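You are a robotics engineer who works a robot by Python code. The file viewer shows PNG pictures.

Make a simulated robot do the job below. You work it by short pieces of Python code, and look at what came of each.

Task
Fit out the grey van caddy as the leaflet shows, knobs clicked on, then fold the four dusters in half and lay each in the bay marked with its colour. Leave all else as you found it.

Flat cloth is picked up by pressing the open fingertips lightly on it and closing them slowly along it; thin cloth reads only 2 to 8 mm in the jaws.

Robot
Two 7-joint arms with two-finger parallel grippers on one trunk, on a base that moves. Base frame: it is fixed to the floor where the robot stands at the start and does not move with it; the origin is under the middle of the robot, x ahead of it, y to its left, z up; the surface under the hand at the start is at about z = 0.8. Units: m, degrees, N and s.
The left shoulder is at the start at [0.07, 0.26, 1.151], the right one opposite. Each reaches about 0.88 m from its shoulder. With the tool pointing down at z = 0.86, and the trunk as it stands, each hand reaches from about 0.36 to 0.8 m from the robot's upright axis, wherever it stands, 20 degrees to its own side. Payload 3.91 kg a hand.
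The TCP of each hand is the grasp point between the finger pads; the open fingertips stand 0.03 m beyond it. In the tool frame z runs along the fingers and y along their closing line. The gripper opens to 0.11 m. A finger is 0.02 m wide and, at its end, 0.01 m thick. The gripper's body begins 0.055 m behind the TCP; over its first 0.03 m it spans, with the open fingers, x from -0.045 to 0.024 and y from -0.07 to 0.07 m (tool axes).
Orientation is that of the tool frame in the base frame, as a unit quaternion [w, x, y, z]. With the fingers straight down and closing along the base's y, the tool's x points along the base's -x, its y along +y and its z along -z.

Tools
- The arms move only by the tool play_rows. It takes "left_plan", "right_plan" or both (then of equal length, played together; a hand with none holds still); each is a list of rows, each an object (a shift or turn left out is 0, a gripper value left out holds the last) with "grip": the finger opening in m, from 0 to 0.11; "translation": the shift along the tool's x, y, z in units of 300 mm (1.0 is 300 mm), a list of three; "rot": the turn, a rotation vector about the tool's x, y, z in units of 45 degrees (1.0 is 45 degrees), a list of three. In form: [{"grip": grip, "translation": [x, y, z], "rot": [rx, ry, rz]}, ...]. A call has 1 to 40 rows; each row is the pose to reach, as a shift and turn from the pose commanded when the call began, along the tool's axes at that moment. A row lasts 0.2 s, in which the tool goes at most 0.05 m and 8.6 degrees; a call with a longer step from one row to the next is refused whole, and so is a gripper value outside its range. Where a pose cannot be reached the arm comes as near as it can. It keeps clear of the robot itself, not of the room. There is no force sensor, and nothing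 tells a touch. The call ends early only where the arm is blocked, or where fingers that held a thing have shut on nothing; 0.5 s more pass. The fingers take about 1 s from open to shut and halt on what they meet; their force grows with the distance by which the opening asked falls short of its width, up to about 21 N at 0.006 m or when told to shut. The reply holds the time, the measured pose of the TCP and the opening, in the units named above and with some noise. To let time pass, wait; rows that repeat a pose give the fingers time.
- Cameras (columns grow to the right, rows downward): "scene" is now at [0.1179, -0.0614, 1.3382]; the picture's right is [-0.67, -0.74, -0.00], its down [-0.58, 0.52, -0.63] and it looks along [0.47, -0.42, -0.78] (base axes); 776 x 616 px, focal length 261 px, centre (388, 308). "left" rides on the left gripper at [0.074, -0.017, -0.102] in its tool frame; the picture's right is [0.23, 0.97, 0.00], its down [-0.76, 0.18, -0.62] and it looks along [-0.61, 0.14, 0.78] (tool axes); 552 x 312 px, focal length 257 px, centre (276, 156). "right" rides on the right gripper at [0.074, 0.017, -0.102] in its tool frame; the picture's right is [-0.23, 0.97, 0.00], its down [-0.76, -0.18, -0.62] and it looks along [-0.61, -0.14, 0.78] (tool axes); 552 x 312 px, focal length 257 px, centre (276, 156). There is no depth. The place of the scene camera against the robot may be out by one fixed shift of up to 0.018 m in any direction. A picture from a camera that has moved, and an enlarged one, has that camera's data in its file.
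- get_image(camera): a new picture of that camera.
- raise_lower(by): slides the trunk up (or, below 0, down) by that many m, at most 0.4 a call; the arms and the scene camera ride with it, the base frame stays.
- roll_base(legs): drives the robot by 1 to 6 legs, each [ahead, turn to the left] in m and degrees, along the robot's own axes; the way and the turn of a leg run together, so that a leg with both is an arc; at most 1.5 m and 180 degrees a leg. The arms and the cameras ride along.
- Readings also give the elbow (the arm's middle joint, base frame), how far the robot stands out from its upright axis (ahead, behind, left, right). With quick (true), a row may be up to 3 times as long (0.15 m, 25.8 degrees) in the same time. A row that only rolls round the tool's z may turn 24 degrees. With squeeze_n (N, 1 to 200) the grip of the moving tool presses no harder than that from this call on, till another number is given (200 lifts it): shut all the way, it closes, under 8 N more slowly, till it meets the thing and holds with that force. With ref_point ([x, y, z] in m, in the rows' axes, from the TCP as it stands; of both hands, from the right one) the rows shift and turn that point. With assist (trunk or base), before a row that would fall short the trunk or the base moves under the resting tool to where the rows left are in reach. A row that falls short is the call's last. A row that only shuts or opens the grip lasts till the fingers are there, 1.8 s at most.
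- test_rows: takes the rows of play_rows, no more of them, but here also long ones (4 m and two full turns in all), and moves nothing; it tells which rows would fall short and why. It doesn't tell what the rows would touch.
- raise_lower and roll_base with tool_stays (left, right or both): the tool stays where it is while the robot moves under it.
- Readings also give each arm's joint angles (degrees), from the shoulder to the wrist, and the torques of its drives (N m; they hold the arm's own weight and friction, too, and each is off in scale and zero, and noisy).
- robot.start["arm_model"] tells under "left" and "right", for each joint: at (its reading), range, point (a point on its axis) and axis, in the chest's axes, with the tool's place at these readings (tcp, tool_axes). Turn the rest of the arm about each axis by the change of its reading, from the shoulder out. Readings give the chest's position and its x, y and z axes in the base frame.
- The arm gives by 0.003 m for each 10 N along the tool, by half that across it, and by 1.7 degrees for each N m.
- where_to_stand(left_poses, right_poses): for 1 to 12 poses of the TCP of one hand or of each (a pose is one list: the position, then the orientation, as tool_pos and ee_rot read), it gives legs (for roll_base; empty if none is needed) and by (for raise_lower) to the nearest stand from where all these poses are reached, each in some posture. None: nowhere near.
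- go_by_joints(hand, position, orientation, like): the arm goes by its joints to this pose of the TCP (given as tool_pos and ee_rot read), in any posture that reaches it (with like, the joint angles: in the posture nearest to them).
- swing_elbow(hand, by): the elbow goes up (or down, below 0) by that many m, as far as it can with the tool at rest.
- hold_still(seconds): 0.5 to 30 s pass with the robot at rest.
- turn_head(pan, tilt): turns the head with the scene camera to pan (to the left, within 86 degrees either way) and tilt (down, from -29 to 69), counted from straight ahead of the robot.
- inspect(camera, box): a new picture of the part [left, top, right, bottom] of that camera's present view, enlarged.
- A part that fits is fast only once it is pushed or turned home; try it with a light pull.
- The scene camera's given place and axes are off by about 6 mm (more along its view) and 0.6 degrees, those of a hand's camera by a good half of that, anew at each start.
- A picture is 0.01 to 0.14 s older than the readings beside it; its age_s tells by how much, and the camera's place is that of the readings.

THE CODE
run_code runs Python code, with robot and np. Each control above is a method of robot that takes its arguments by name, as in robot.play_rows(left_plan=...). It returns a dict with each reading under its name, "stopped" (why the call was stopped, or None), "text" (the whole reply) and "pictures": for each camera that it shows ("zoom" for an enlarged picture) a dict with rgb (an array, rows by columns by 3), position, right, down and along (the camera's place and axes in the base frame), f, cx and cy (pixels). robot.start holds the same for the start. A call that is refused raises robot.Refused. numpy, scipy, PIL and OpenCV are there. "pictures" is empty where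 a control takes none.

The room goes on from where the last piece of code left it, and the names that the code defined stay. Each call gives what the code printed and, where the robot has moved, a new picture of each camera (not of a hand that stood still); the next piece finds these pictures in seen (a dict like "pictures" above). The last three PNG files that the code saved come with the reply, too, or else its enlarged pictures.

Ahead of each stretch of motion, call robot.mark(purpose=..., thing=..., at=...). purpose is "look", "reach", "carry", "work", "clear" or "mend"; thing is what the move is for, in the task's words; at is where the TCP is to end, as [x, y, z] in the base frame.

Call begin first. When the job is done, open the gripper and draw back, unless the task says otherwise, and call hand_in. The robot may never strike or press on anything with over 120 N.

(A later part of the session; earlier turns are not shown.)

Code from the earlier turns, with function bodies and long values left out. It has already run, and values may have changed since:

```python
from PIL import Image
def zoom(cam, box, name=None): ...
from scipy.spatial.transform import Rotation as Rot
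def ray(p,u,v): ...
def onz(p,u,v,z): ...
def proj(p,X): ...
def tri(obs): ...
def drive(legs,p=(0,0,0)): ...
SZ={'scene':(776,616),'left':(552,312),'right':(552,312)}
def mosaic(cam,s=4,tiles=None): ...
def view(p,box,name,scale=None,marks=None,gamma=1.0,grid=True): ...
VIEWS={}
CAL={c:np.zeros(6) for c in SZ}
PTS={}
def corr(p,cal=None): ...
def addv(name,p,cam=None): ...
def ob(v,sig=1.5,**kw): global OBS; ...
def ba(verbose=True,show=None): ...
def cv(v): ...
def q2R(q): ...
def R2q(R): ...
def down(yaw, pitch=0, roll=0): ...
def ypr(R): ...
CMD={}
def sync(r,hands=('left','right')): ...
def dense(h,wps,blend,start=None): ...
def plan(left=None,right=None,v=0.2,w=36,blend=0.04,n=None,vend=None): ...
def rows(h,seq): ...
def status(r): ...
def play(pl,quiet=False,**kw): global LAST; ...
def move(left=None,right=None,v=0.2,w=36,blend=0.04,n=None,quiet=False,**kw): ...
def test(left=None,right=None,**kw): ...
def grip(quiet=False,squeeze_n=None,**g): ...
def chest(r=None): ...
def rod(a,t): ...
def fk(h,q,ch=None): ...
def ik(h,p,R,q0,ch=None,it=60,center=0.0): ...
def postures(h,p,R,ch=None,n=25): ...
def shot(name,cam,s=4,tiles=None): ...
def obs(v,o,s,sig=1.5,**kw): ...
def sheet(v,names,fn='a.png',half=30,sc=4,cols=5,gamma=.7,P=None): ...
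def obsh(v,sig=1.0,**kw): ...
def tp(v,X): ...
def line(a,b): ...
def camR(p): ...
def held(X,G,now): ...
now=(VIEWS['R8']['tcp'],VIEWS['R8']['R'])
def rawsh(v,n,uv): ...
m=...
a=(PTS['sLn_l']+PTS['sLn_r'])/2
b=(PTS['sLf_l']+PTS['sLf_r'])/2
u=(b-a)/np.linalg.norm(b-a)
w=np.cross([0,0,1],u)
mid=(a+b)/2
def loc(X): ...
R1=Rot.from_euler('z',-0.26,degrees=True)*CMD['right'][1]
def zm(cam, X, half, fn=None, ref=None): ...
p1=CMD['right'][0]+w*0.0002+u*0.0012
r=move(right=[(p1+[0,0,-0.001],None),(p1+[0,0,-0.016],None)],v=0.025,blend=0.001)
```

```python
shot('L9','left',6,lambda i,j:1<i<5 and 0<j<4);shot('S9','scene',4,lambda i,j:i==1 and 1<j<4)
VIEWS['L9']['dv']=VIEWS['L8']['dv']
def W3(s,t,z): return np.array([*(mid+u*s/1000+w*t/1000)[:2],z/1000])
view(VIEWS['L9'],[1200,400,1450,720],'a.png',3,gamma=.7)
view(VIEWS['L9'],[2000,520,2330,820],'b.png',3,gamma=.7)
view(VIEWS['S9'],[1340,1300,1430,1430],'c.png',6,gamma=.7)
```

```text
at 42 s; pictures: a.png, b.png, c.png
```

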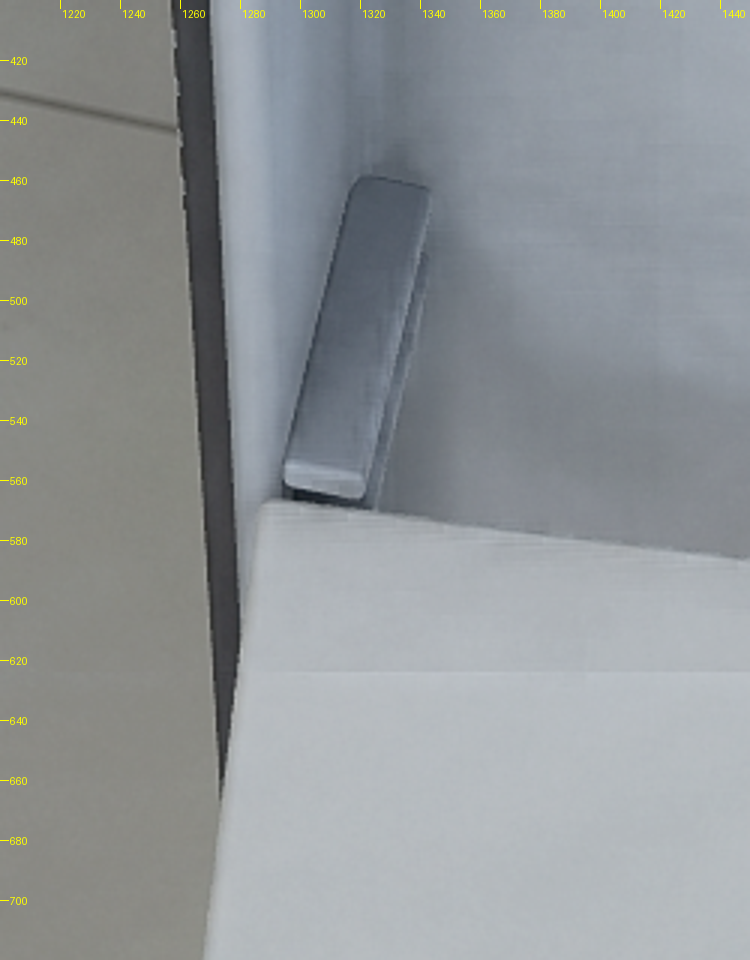

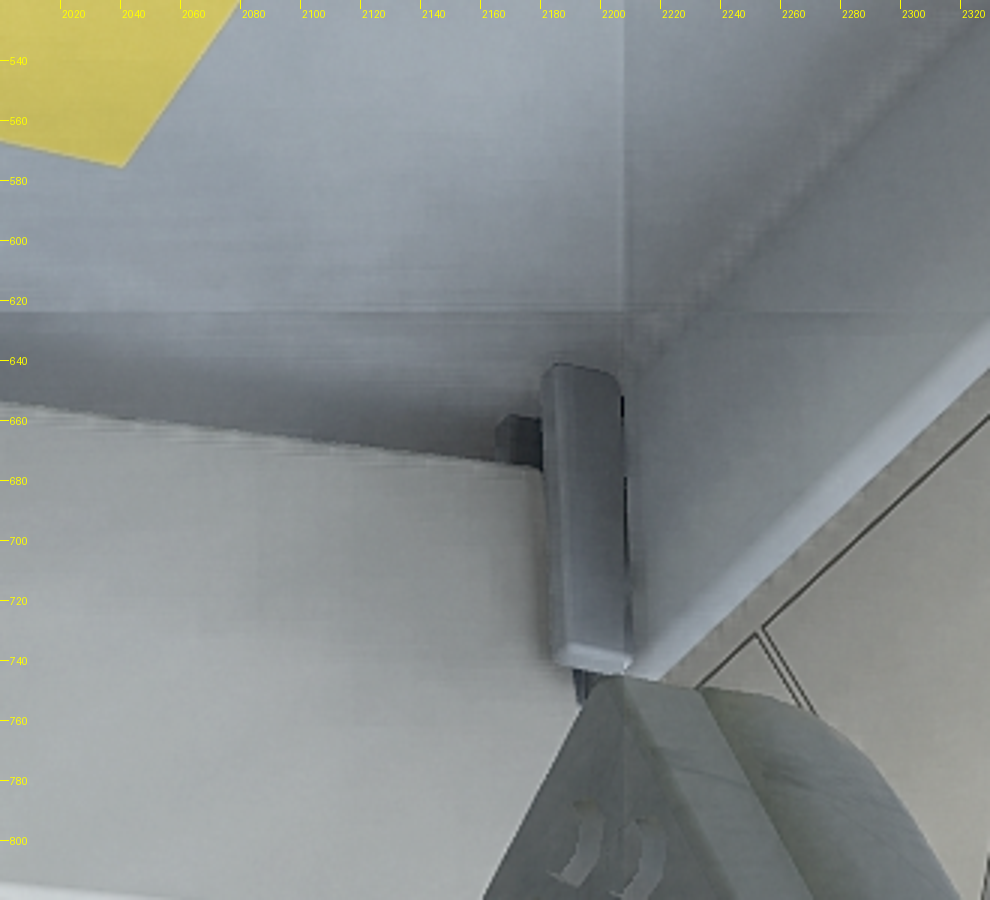

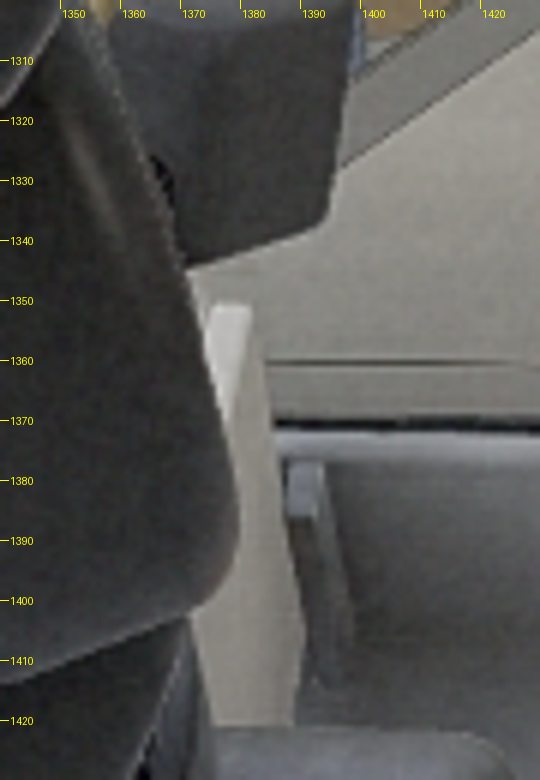

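```python
def onpl(p,uv,X0,n):
    o,d=ray(p,*uv); return o+d*((X0-o)@n)/(d@n)
l9=cv('L9')
for n,uv,t in (('nb',(1287.7,566),2.3),('fb',(2180,675.3),2.3),('nedge',(1268,718),2.3),('rib n wall',(1294.7,557.3),5.2),('rib n free',(1321.7,561.7),5.2),('rib f free',(2186,738),5.2),('rib f wall',(2210.7,741),5.2),('rib n wall bottom',(1318,460),7),('rib f wall bottom',(2207,647),7)):
    print(n,loc(onpl(l9,uv,W3(0,t,0),w)))
print('ft',loc(onpl(cv('S9'),(1378.5,1351),W3(141,0,0),u)))
print('fb',loc(onpl(cv('S9'),(1391,1406),W3(137,0,0),u)))
view(VIEWS['L9'],[1150,500,2330,900],'a.png',1,gamma=.7)
```

```text
nb [-146.4    2.3  845.1]
fb [137.1   2.3 817.5]
nedge [-141.7    2.3  896.7]
rib n wall [-144.6    5.2  843.7]
rib n free [-136.8    5.2  843.3]
rib f free [136.6   5.2 843.2]
rib f wall [145.1   5.2 842.5]
rib n wall bottom [-144.4    7.   808.7]
rib f wall bottom [144.4   7.  807.8]
ft [142.9  -1.3 876.5]
fb [138.9  -3.  815.4]
at 42 s; pictures: a.png
```

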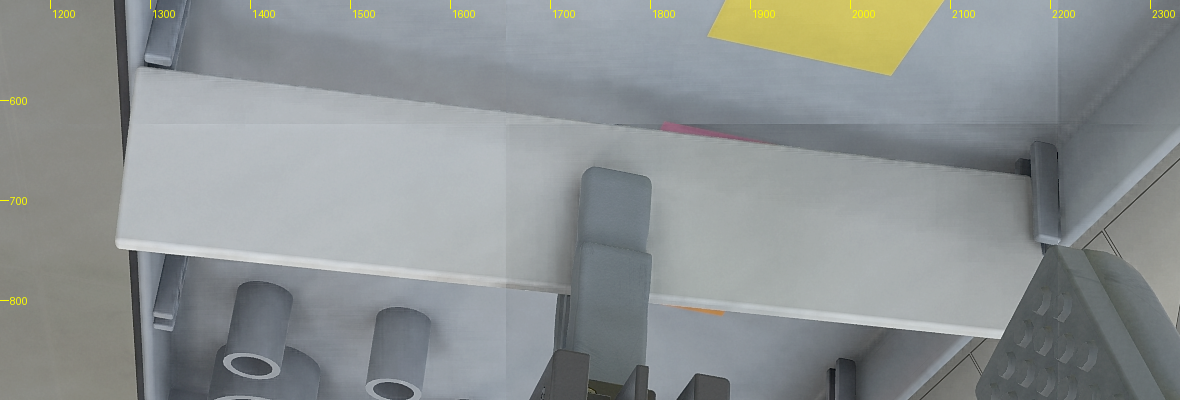

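```python
def rigid(h,pivot,newpivot,Rr):
    # turn the hand by Rr about pivot, and shift pivot to newpivot
    return (newpivot+Rr.apply(CMD[h][0]-pivot),Rr*CMD[h][1])
def rot(ax,deg): return Rot.from_rotvec(np.array(ax,float)*np.radians(deg))
robot.mark(purpose="mend", thing="first divider", at=[0.2602,-0.3004,0.862])
tg=rigid('right',W3(-146.4,0.9,845.1),W3(-143.2,0,847.5),rot([0,0,1],0.3)*rot(w,-3.3))
print(loc(tg[0]),ypr(tg[1]))
r=move(right=[tg],n=5)
def side(tag):
    shot('L'+tag,'left',6,lambda i,j:1<i<5 and 0<j<3); VIEWS['L'+tag]['dv']=VIEWS['L8']['dv']
    view(VIEWS['L'+tag],[1220,480,1400,660],'b.png',4,gamma=.7); view(VIEWS['L'+tag],[2100,620,2280,800],'c.png',4,gamma=.7)
side('10'); zm('scene',a,20,'a.png');
```

```text
[  1.8   0.8 896.8] [168.5895  -3.2999  -0.0167]
left [ 0.2501 -0.0197  1.06  ] ypr [-102.09   27.98    0.17] g 0.1099 err mm [-0.1  0.3  0. ] j [110.0, 58.5, -112.9, 114.4, -61.7, 28.6, 42.6] tq [11.62, -5.96, 9.62, -0.61, 0.72, 0.49, 0.04]
right [ 0.2613 -0.2999  0.8961] ypr [168.63  -3.2   -0.2 ] g 0.0046 err mm [-0.9 -0.2 -0.7] j [91.0, -7.6, -115.3, 97.4, -66.1, -5.0, 31.3] tq [21.19, 0.83, 7.19, 1.86, -0.18, -0.15, -0.15]
t 43.0 stopped None chest [-0.159, -0.3632, 1.2704]
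at 43 s; pictures: scene, right, b.png, c.png, a.png
```

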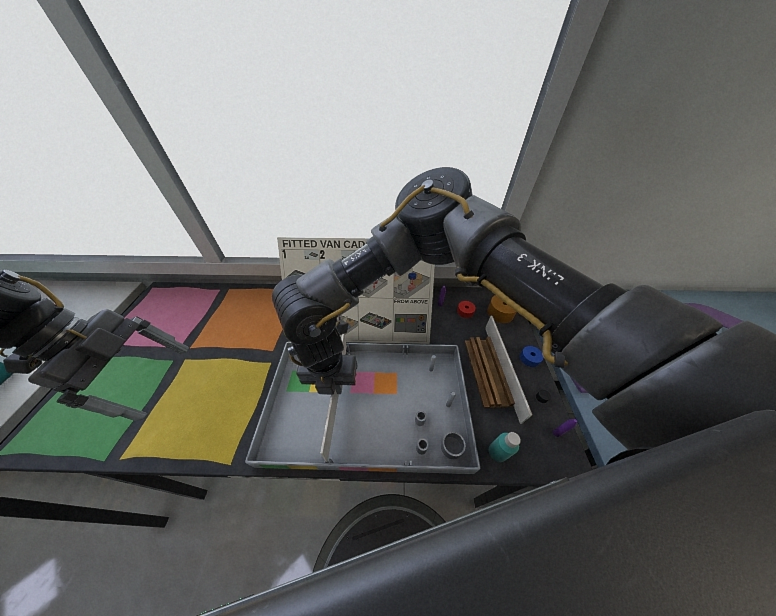

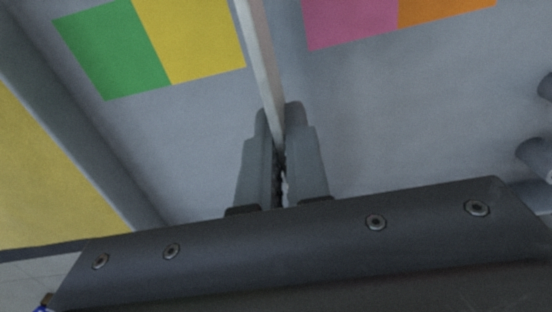

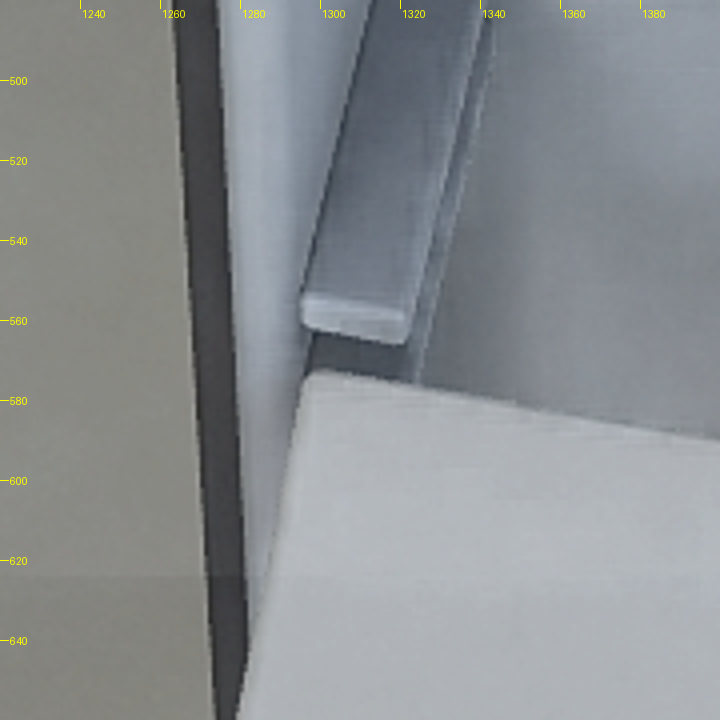

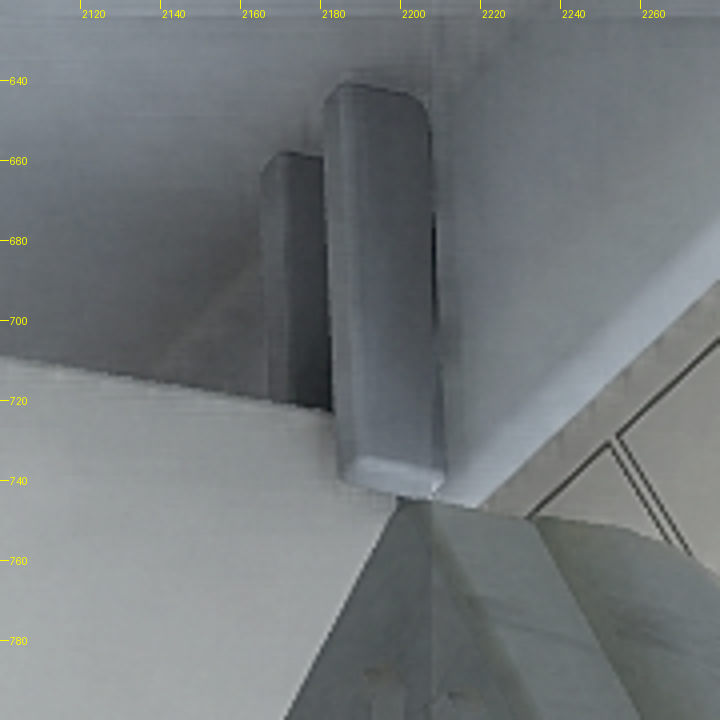

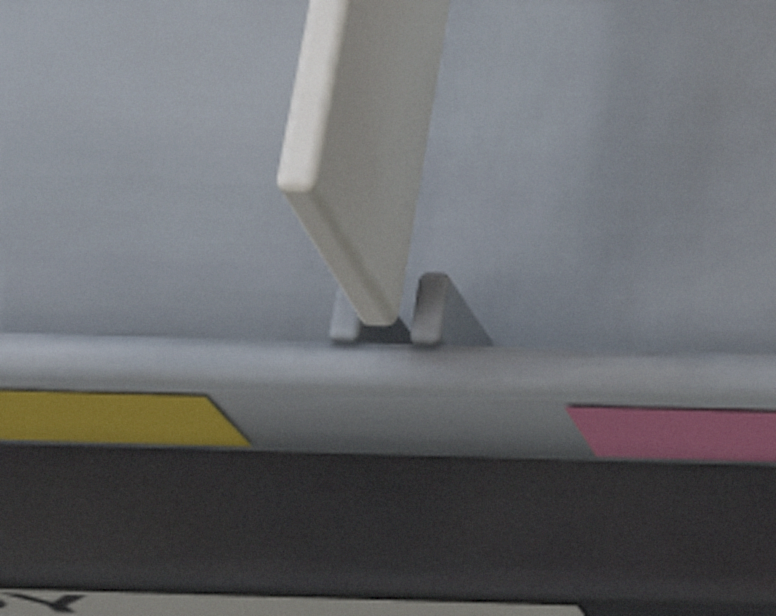

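```python
l=cv('L10')
for n,uv,t in (('nb',(1220+304/4,480+370/4),2.3),('fb',(2100+330/4,620+410/4),2.3),('rib n wall',(1220+302/4,480+310/4),5.2)):
    print(n,loc(onpl(l,uv,W3(0,t,0),w)))
p=zm('scene',a,20); pc=corr(p,CAL['scene']+VIEWS['S8']['dv'])
print('nb',loc(onz(pc,378,324,0.8468)),'gap',loc(onz(pc,385,343,0.8434)))
```

```text
nb [-143.9    2.3  846.8]
fb [137.2   2.3 835.6]
rib n wall [-144.6    5.2  843.7]
nb [-143.2    0.3  846.8] gap [-144.6   -0.3  843.4]
at 43 s; pictures: 213_zoom.png
```

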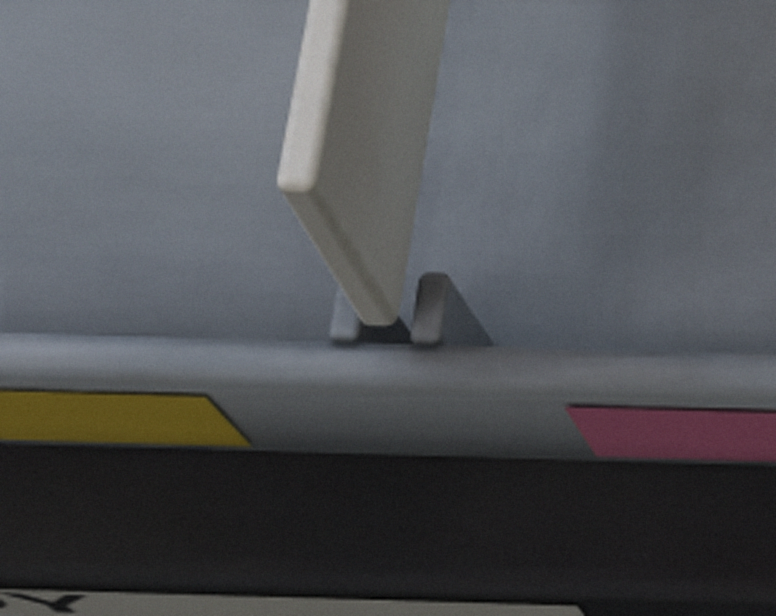

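```python
t1=rigid('right',W3(-143.6,0.3,846.8),W3(-143.0,-0.2,845.5),rot([0,0,1],0.1)*rot(w,-0.3))
tg=rigid('right',W3(-143.6,0.3,846.8),W3(-143.0,-0.2,833),rot([0,0,1],0.1)*rot(w,-2.28))
r=move(right=[t1,tg],n=6,blend=0,w=6,v=0.02)
zm('scene',a,20,'a.png'); zm('left',mid,130,'b.png');
```

```text
left [ 0.2503 -0.0199  1.06  ] ypr [-102.09   27.98    0.17] g 0.1099 err mm [0.1 0.1 0. ] j [110.0, 58.5, -112.9, 114.4, -61.7, 28.6, 42.6] tq [11.68, -5.87, 9.64, -0.6, 0.7, 0.51, 0.06]
right [ 0.2604 -0.3002  0.8885] ypr [168.5   -5.51  -0.21] g 0.0046 err mm [-0.2 -0.5 -0.3] j [90.4, -8.7, -116.3, 97.7, -66.6, -7.8, 32.8] tq [20.73, 0.51, 6.87, 1.82, -0.31, -0.21, -0.14]
t 44.2 stopped None chest [-0.1587, -0.3634, 1.2704]
at 44 s; pictures: scene, right, a.png, b.png
```

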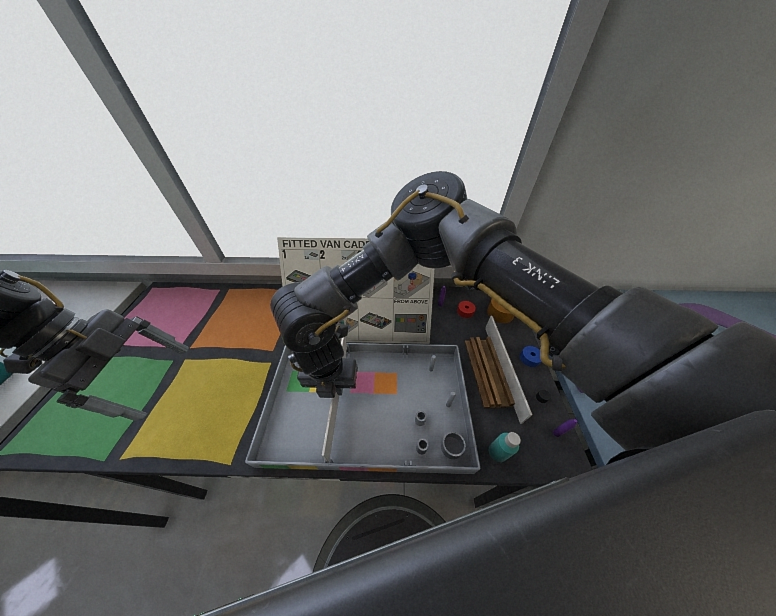

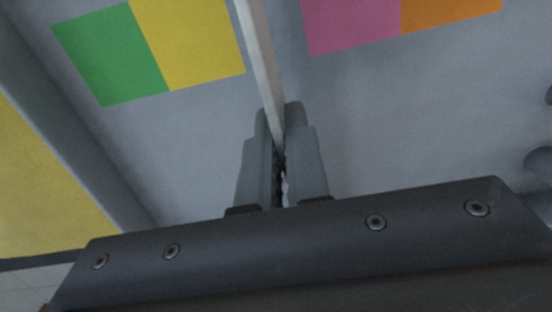

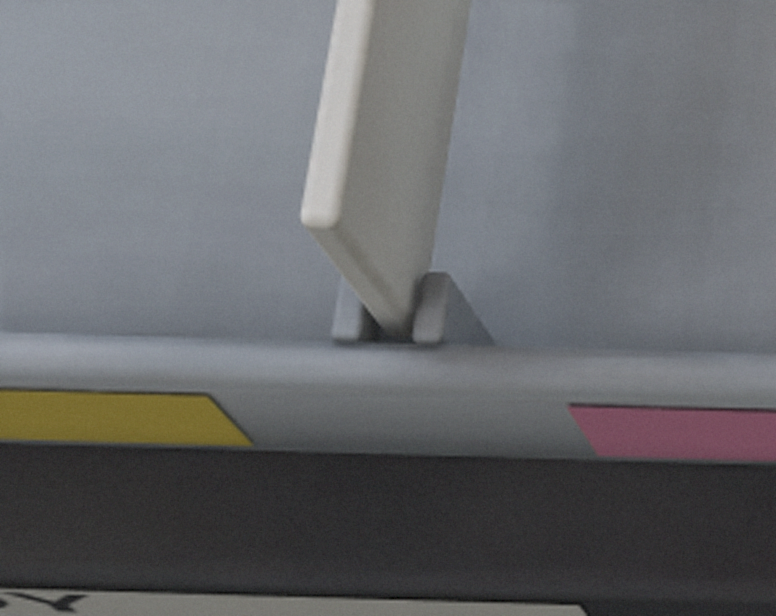

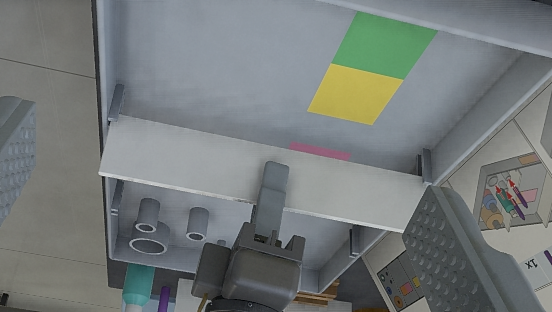

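```python
robot.mark(purpose="carry", thing="first divider", at=[0.2604,-0.3002,0.861])
r=move(right=[(CMD['right'][0]+[0,0,-0.0275],None)],v=0.04)
zm('left',mid,130,'b.png')
robot.mark(purpose="clear", thing="first divider", at=[0.2604,-0.3002,0.95])
r=grip(right=0.035,quiet=True)
c=np.array([0.2700,-0.7385,0.862]); Rd=down(180-7.82)
robot.mark(purpose="reach", thing="second divider", at=c.tolist())
p0=CMD['right'][0]
r=move(right=[(p0+[0,0,0.085],None),(c+[0,0,0.085],Rd),(c,Rd)],v=0.22,blend=0.04)
shot('R11','right')
view(VIEWS['R11'],[600,0,1700,900],'a.png',.8,gamma=.7,marks=[proj(cv('R11'),np.array([PTS['dRn'],PTS['dRn']*.3+PTS['dRf']*.7]))])
zm('left',mid,130,'c.png');
```

```text
left [ 0.2502 -0.0199  1.0601] ypr [-102.09   27.98    0.17] g 0.1099 err mm [0.  0.1 0.1] j [110.0, 58.5, -112.9, 114.4, -61.7, 28.6, 42.6] tq [11.33, -5.91, 9.54, -0.74, 0.77, 0.49, 0.04]
right [ 0.2602 -0.3002  0.8618] ypr [168.62  -5.17  -0.17] g 0.0046 err mm [-0.4 -0.5  0.5] j [87.2, -9.0, -118.3, 94.7, -64.9, -9.6, 30.5] tq [18.88, -0.54, 6.34, 1.97, -0.22, -0.14, -0.18]
t 45.7 stopped None chest [-0.1589, -0.3634, 1.2705]
left [ 0.2501 -0.0201  1.0597] ypr [-102.09   27.98    0.17] g 0.1099 err mm [-0.1 -0.1 -0.3] j [109.9, 58.6, -112.9, 114.4, -61.7, 28.6, 42.6] tq [11.45, -5.76, 9.55, -0.83, 0.67, 0.54, 0.04]
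right [ 0.2697 -0.7392  0.8612] ypr [172.43  -0.34  -0.14] g 0.0347 err mm [-0.3 -0.7 -0.8] j [89.7, 61.0, -123.9, 115.0, -58.2, -14.2, -26.8] tq [15.48, 1.42, 6.37, 3.12, -0.06, -0.1, -0.12]
t 50.3 stopped None chest [-0.1587, -0.3636, 1.2705]
at 50 s; pictures: scene, right, b.png, a.png, c.png
```

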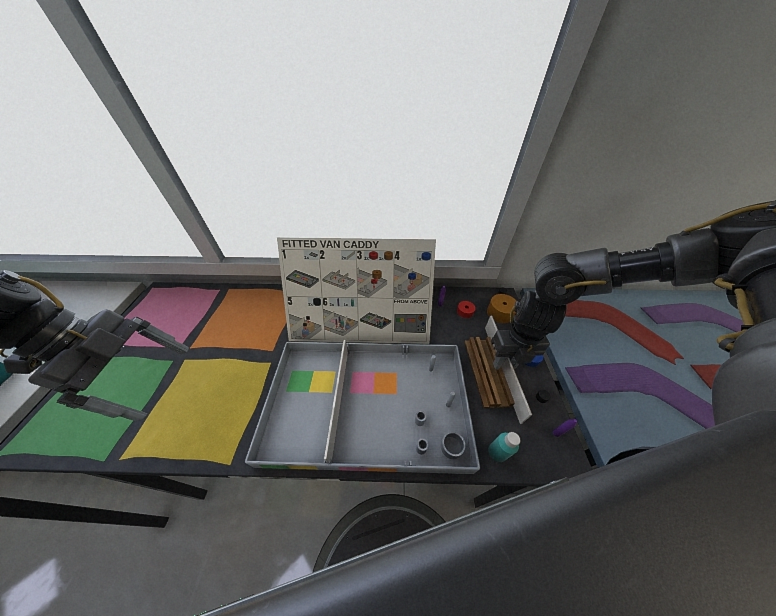

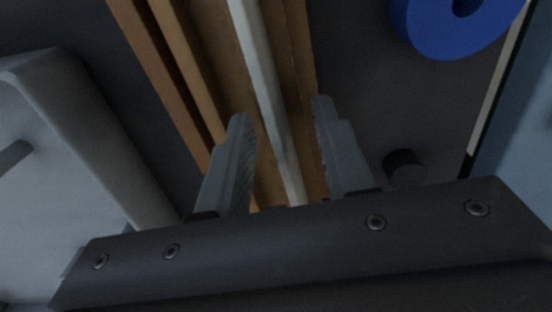

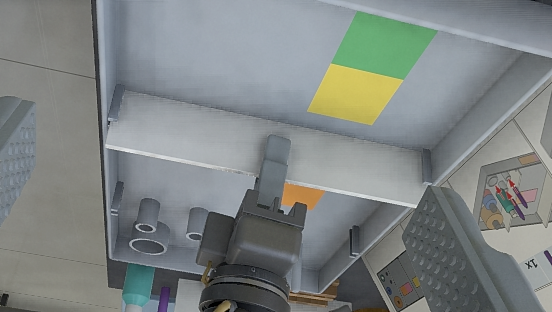

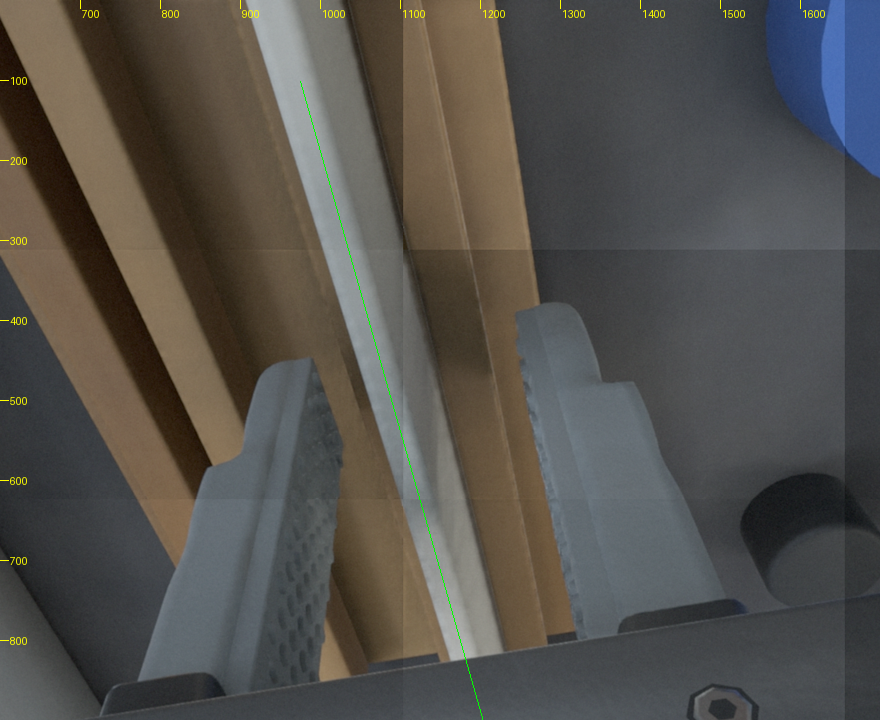

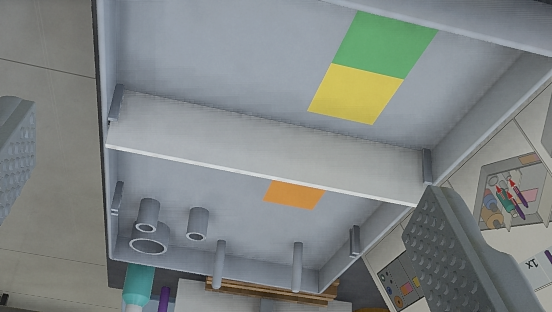

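```python
r=grip(right=0.0)
G2=(np.array(r['right_tool_pos']),q2R(r['right_ee_rot']))
assert 0.001<r['right_grip_width']<0.008
a=(PTS['sRn_l']+PTS['sRn_r'])/2; b=(PTS['sRf_l']+PTS['sRf_r'])/2; u=(b-a)/np.linalg.norm(b-a); w=np.cross([0,0,1],u); mid=(a+b)/2
Rs=down(180-11.55); tgt=W3(0.8,0.4,905.5)
robot.mark(purpose="carry", thing="second divider", at=[*tgt[:2],0.862])
r=move(right=[(c+[0,0,0.11],Rd),(tgt+[0,0,0.065],Rs),(tgt,Rs)],v=0.18,blend=0.035)
print(loc(np.array(r['right_tool_pos'])))
shot('L12','left',6,lambda i,j:1<i<5 and 1<j<4); VIEWS['L12']['dv']=VIEWS['L8']['dv']
shot('S12','scene',4,lambda i,j:0<i<3 and 1<j<4); VIEWS['S12']['dv']=VIEWS['S8']['dv']
now=(np.array(r['right_tool_pos']),q2R(r['right_ee_rot']))
Q={'nt':held(PTS['dRn'],G2,now),'ft':held(PTS['dRf'],G2,now),'nb':held(PTS['dRn']-[0,0,.058],G2,now),'fb':held(PTS['dRf']-[0,0,.058],G2,now)}
print({k:loc(v) for k,v in Q.items()})
Q.update({k:PTS[k] for k in ('sRn_l','sRf_l')})
sheet('S12',list(Q),'a.png',P=Q,half=25,sc=8,cols=3); sheet('L12',list(Q),'b.png',P=Q,half=33,sc=6,cols=3)
```

```text
left [ 0.2499 -0.02    1.0597] ypr [-102.09   27.98    0.17] g 0.1099 err mm [-0.3  0.  -0.3] j [109.9, 58.6, -112.9, 114.4, -61.7, 28.6, 42.6] tq [11.71, -6.04, 9.53, -0.61, 0.69, 0.52, 0.03]
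right [ 0.2701 -0.739   0.861 ] ypr [172.43  -0.34  -0.14] g 0.0046 err mm [ 0.1 -0.5 -1. ] j [89.7, 60.9, -123.9, 114.9, -58.2, -14.1, -26.8] tq [14.71, 0.32, 6.06, 2.7, -0.09, -0.04, -0.14]
t 51.0 stopped None chest [-0.1589, -0.3636, 1.2705]
left [ 0.2498 -0.0196  1.0598] ypr [-102.09   27.98    0.17] g 0.1099 err mm [-0.4  0.4 -0.2] j [110.2, 58.6, -112.9, 114.4, -61.9, 28.8, 42.7] tq [11.39, -5.45, 9.6, -0.89, 0.77, 0.51, 0.0]
right [ 0.2273 -0.4625  0.9047] ypr [168.75  -0.01   0.11] g 0.0046 err mm [-1.2 -0.2 -0.8] j [91.2, 16.4, -116.2, 124.9, -67.8, -13.4, 32.4] tq [19.71, 1.08, 6.41, 3.19, -0.09, -0.1, -0.11]
t 54.4 stopped None chest [-0.159, -0.3631, 1.2687]
[ -0.2  -0.1 904.7]
{'nt': array([-143.1,    0.6,  910. ]), 'ft': array([142.7,   0.4, 906.8]), 'nb': array([-143.6,    0.4,  852. ]), 'fb': array([142.2,   0.1, 848.8])}
at 54 s; pictures: scene, right, a.png, b.png
```

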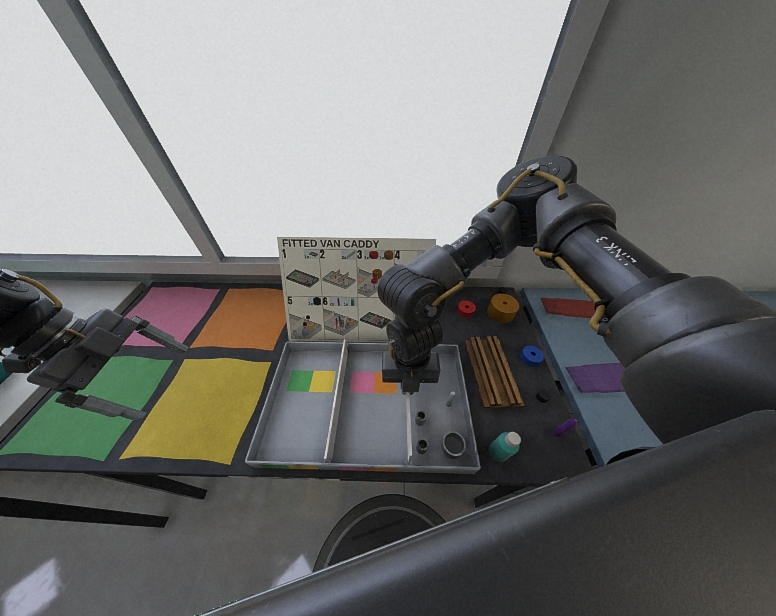

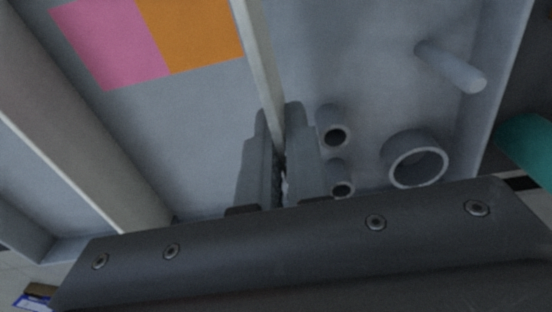

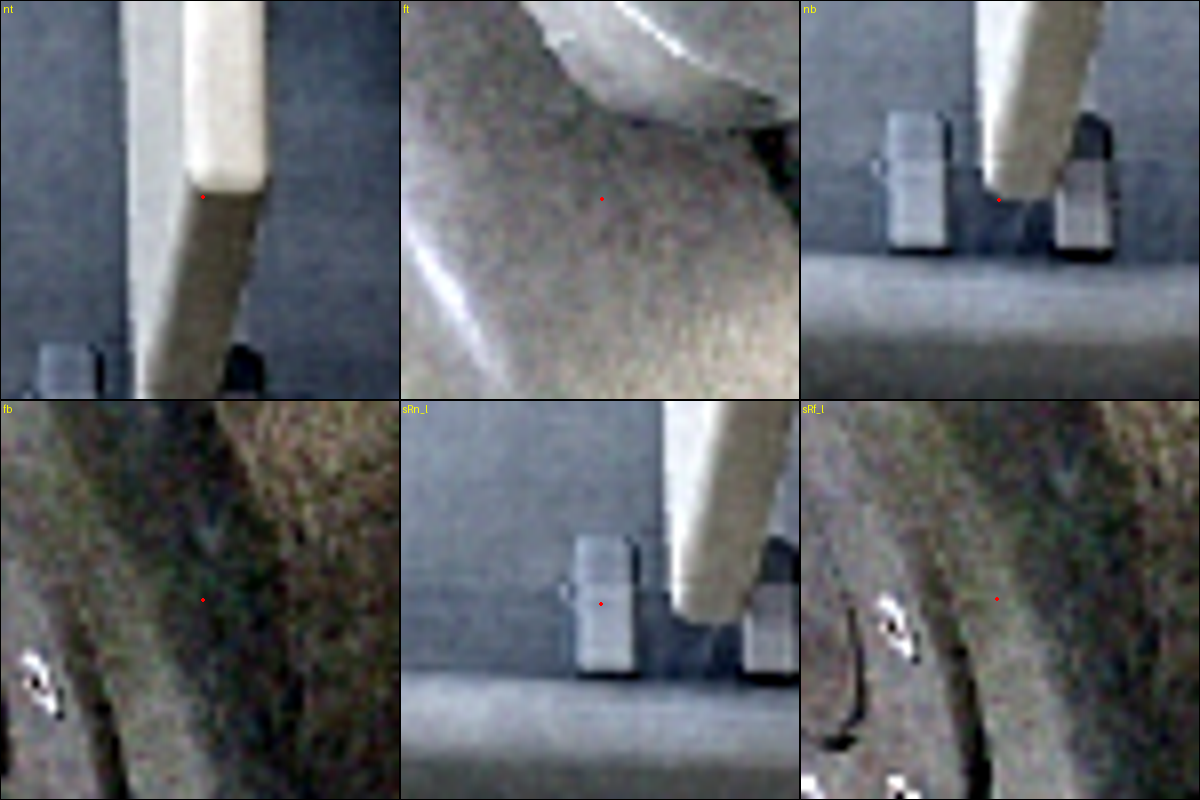

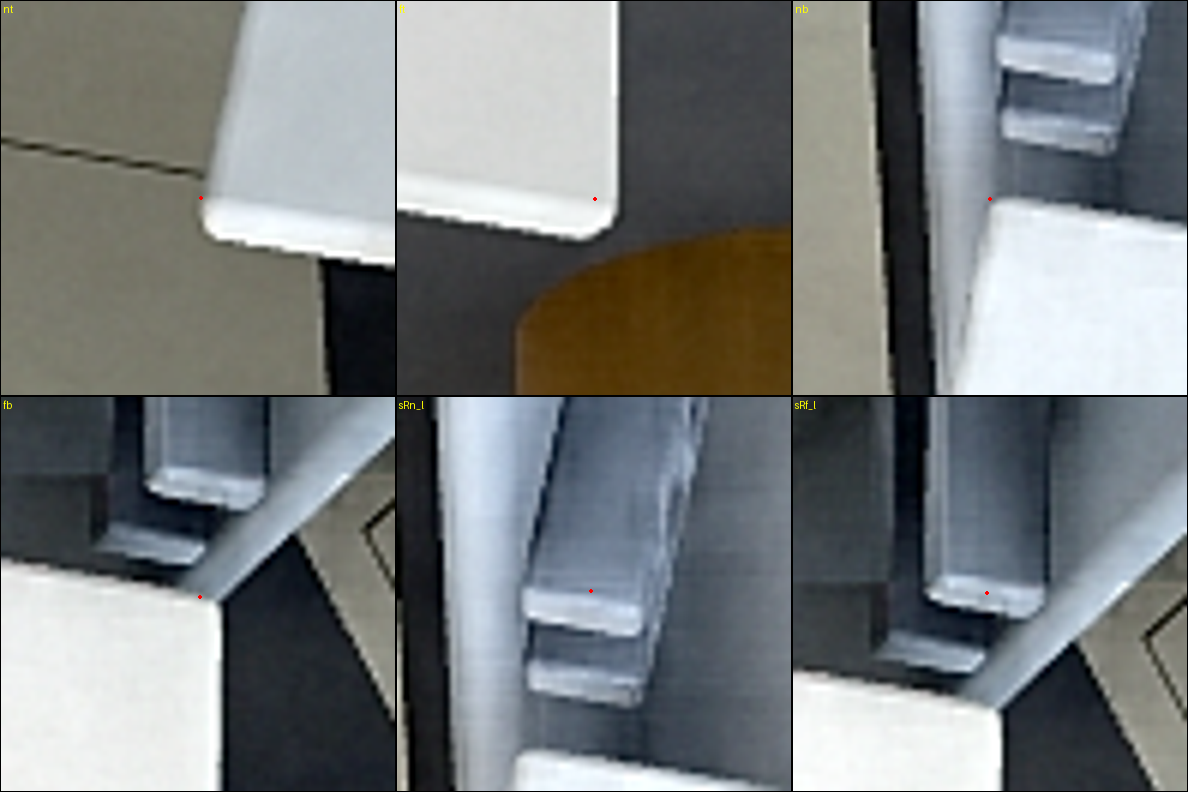

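```python
l=cv('L12'); s=cv('S12')
for n,k,uv,t in (('nb','nb',(993,198),2.3),('fb','fb',(221,598),2.3),('nt','nt',(203,215),0),('ft','ft',(617,222),0),('rib n wall','sRn_l',(524,603),5.2),('rib n free','sRn_l',(642,620),5.2),('rib f wall','sRf_l',(1047,601),5.2),('rib f free','sRf_l',(927,588),5.2)):
    print(n,loc(onpl(l,rawsh('L12',k,uv),W3(0,t,0),w)))
print('S nb',loc(onz(s,*rawsh('S12','nb',(1022,197)),0.852)),'nt',loc(onz(s,*rawsh('S12','nt',(226,192)),0.910)),'gap',loc(onz(s,*rawsh('S12','nb',(1002,252)),0.8425)))
shot('R12','right')
sheet('R12',['p_nl','op_n','o_nr','slvN','slvF','ring','pegN'],'a.png',half=75,sc=2,cols=4)
view(VIEWS['R12'],[850,0,1350,650],'b.png',1.4,gamma=.7,marks=[proj(cv('R12'),np.array([tp('R12',(0.07,y,z)),tp('R12',(0.02,y,z))])) for y,z in ((-.0023,-.003),(.0023,-.003),(.0023,.054))])
```

```text
nb [-143.2    2.3  852.9]
fb [142.9   2.3 849.6]
nt [-142.8    0.   910.9]
ft [144.4   0.  908. ]
rib n wall [-144.6    5.2  843.8]
rib n free [-137.1    5.2  843.4]
rib f wall [144.9   5.2 842.4]
rib f free [136.2   5.2 843.1]
S nb [-143.4   -1.1  852. ] nt [-142.8   -0.7  910. ] gap [-144.6   -0.4  842.5]
at 54 s; pictures: a.png, b.png
```

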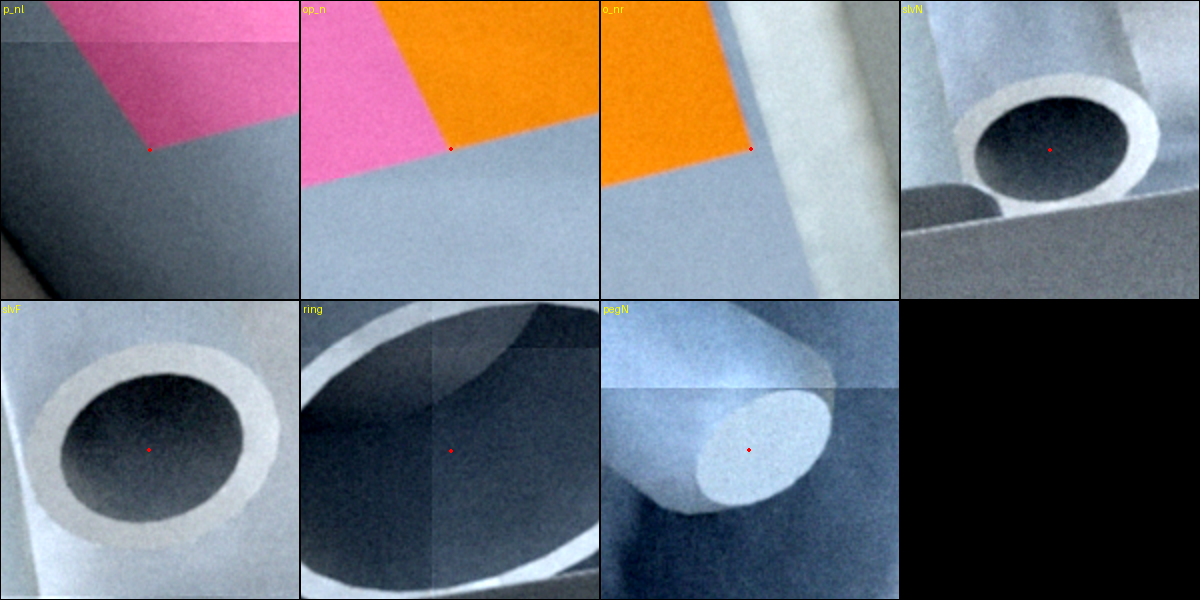

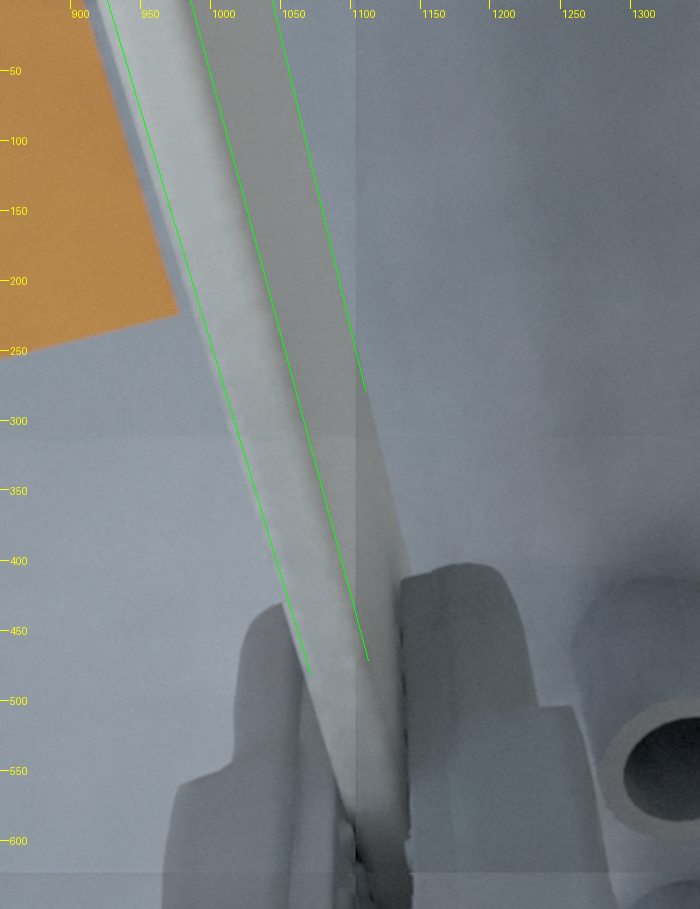

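```python
obsh('R12',p_nl=(149,150),op_n=(450,149),o_nr=(751,149),slvN=(1052,149),slvF=(152,447),pegN=(764,447))
tg=rigid('right',CMD['right'][0],CMD['right'][0]+w*0.0002+u*0.0003+[0,0,-0.004],rot([0,0,1],-0.15))
r=move(right=[tg],n=3); print(loc(np.array(r['right_tool_pos'])))
print(np.degrees((camR(r['pictures']['right'])*camR(VIEWS['R12']).inv()).as_rotvec()) if r['pictures'] else np.degrees((camR(robot.get_image(camera='right')['pictures']['right'])*camR(VIEWS['R12']).inv()).as_rotvec()))
zm('scene',a,15,'a.png'); zm('left',b,20,'b.png'); zm('left',a,20,'c.png');
```

```text
left [ 0.25   -0.02    1.0597] ypr [-102.09   27.98    0.17] g 0.1099 err mm [-0.2  0.  -0.3] j [110.1, 58.6, -112.9, 114.4, -61.9, 28.8, 42.7] tq [11.62, -6.17, 9.58, -0.74, 0.67, 0.52, 0.04]
right [ 0.2285 -0.4625  0.9011] ypr [168.29  -0.01   0.11] g 0.0046 err mm [-0.3 -0.4 -0.4] j [90.7, 16.4, -116.3, 124.4, -67.7, -13.7, 32.3] tq [19.33, 0.47, 6.4, 2.97, -0.08, -0.1, -0.12]
t 55.3 stopped None chest [-0.1588, -0.3636, 1.2687]
[  1.    0.2 901.1]
[ 0.0255  0.0111 -0.5103]
at 55 s; pictures: scene, right, a.png, b.png, c.png
```

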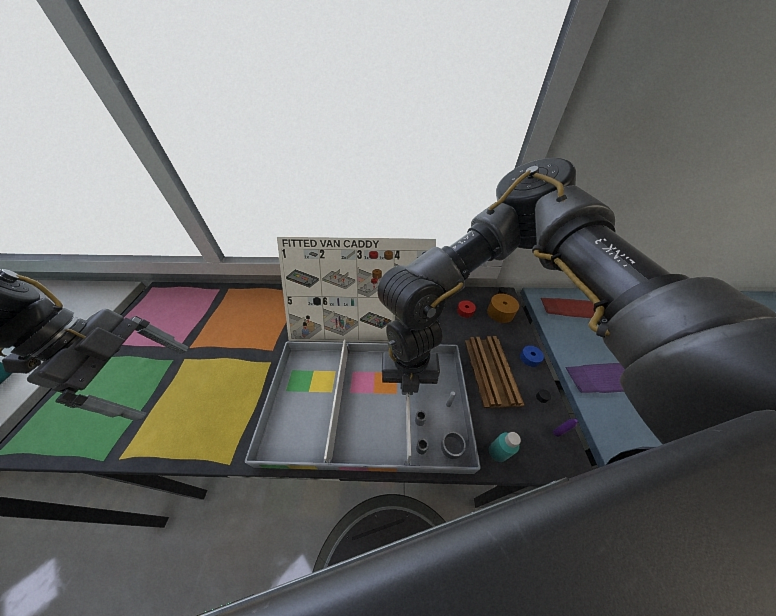

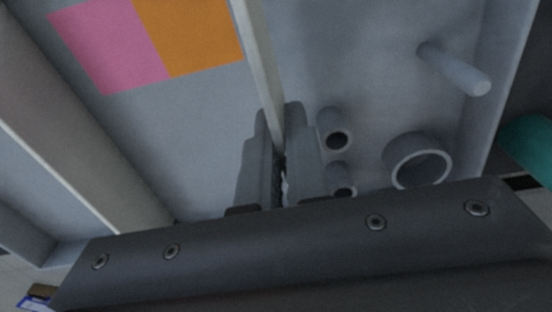

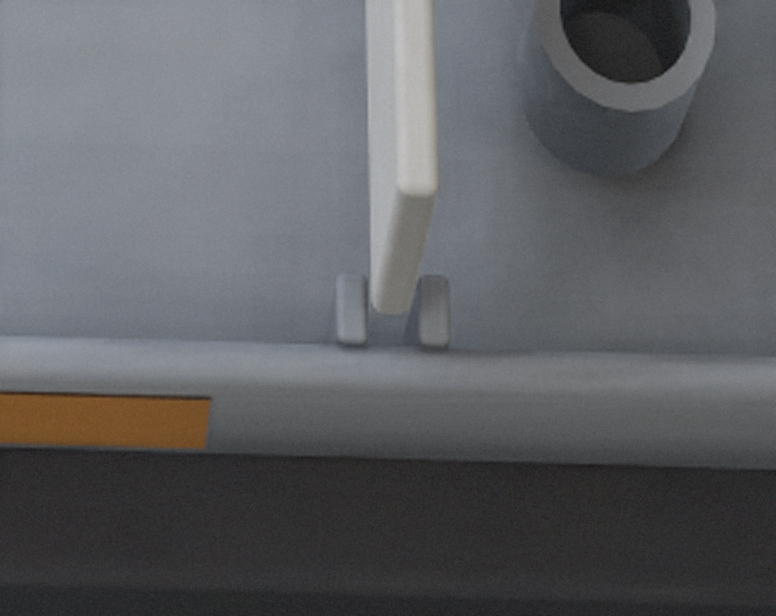

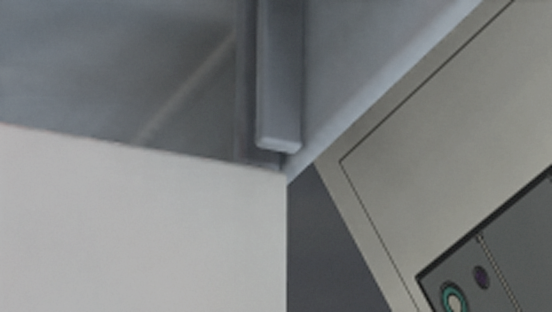

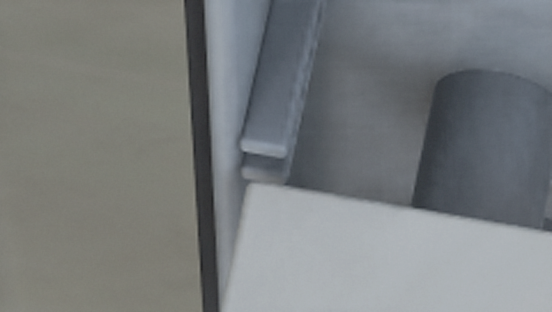

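```python
tg=rigid('right',CMD['right'][0],CMD['right'][0]-w*0.0003-u*0.0007,rot([0,0,1],0.25))
g=CMD['right'][2]
seq=[(tg[0]+[0,0,-dz/1000],tg[1],g) for dz in (0,0.5,1.5,3,5,7.5,10,13,15)]
r=play({'right':seq}); print(loc(np.array(r['right_tool_pos'])))
zm('scene',a,15,'a.png'); zm('left',mid,100,'b.png');
```

```text
left [ 0.25   -0.02    1.0597] ypr [-102.09   27.98    0.17] g 0.1099 err mm [-0.2  0.  -0.3] j [110.1, 58.6, -112.9, 114.4, -61.9, 28.8, 42.7] tq [11.54, -5.95, 9.48, -0.75, 0.7, 0.5, 0.06]
right [ 0.2275 -0.4625  0.8858] ypr [168.29  -0.01   0.11] g 0.0046 err mm [-0.6 -0.2 -0.7] j [88.7, 16.2, -117.1, 122.8, -67.1, -15.5, 31.0] tq [19.87, 0.37, 6.45, 3.03, -0.12, -0.15, -0.13]
t 57.5 stopped None chest [-0.1588, -0.3636, 1.2687]
[ -0.   -0.  885.8]
at 58 s; pictures: scene, right, a.png, b.png
```

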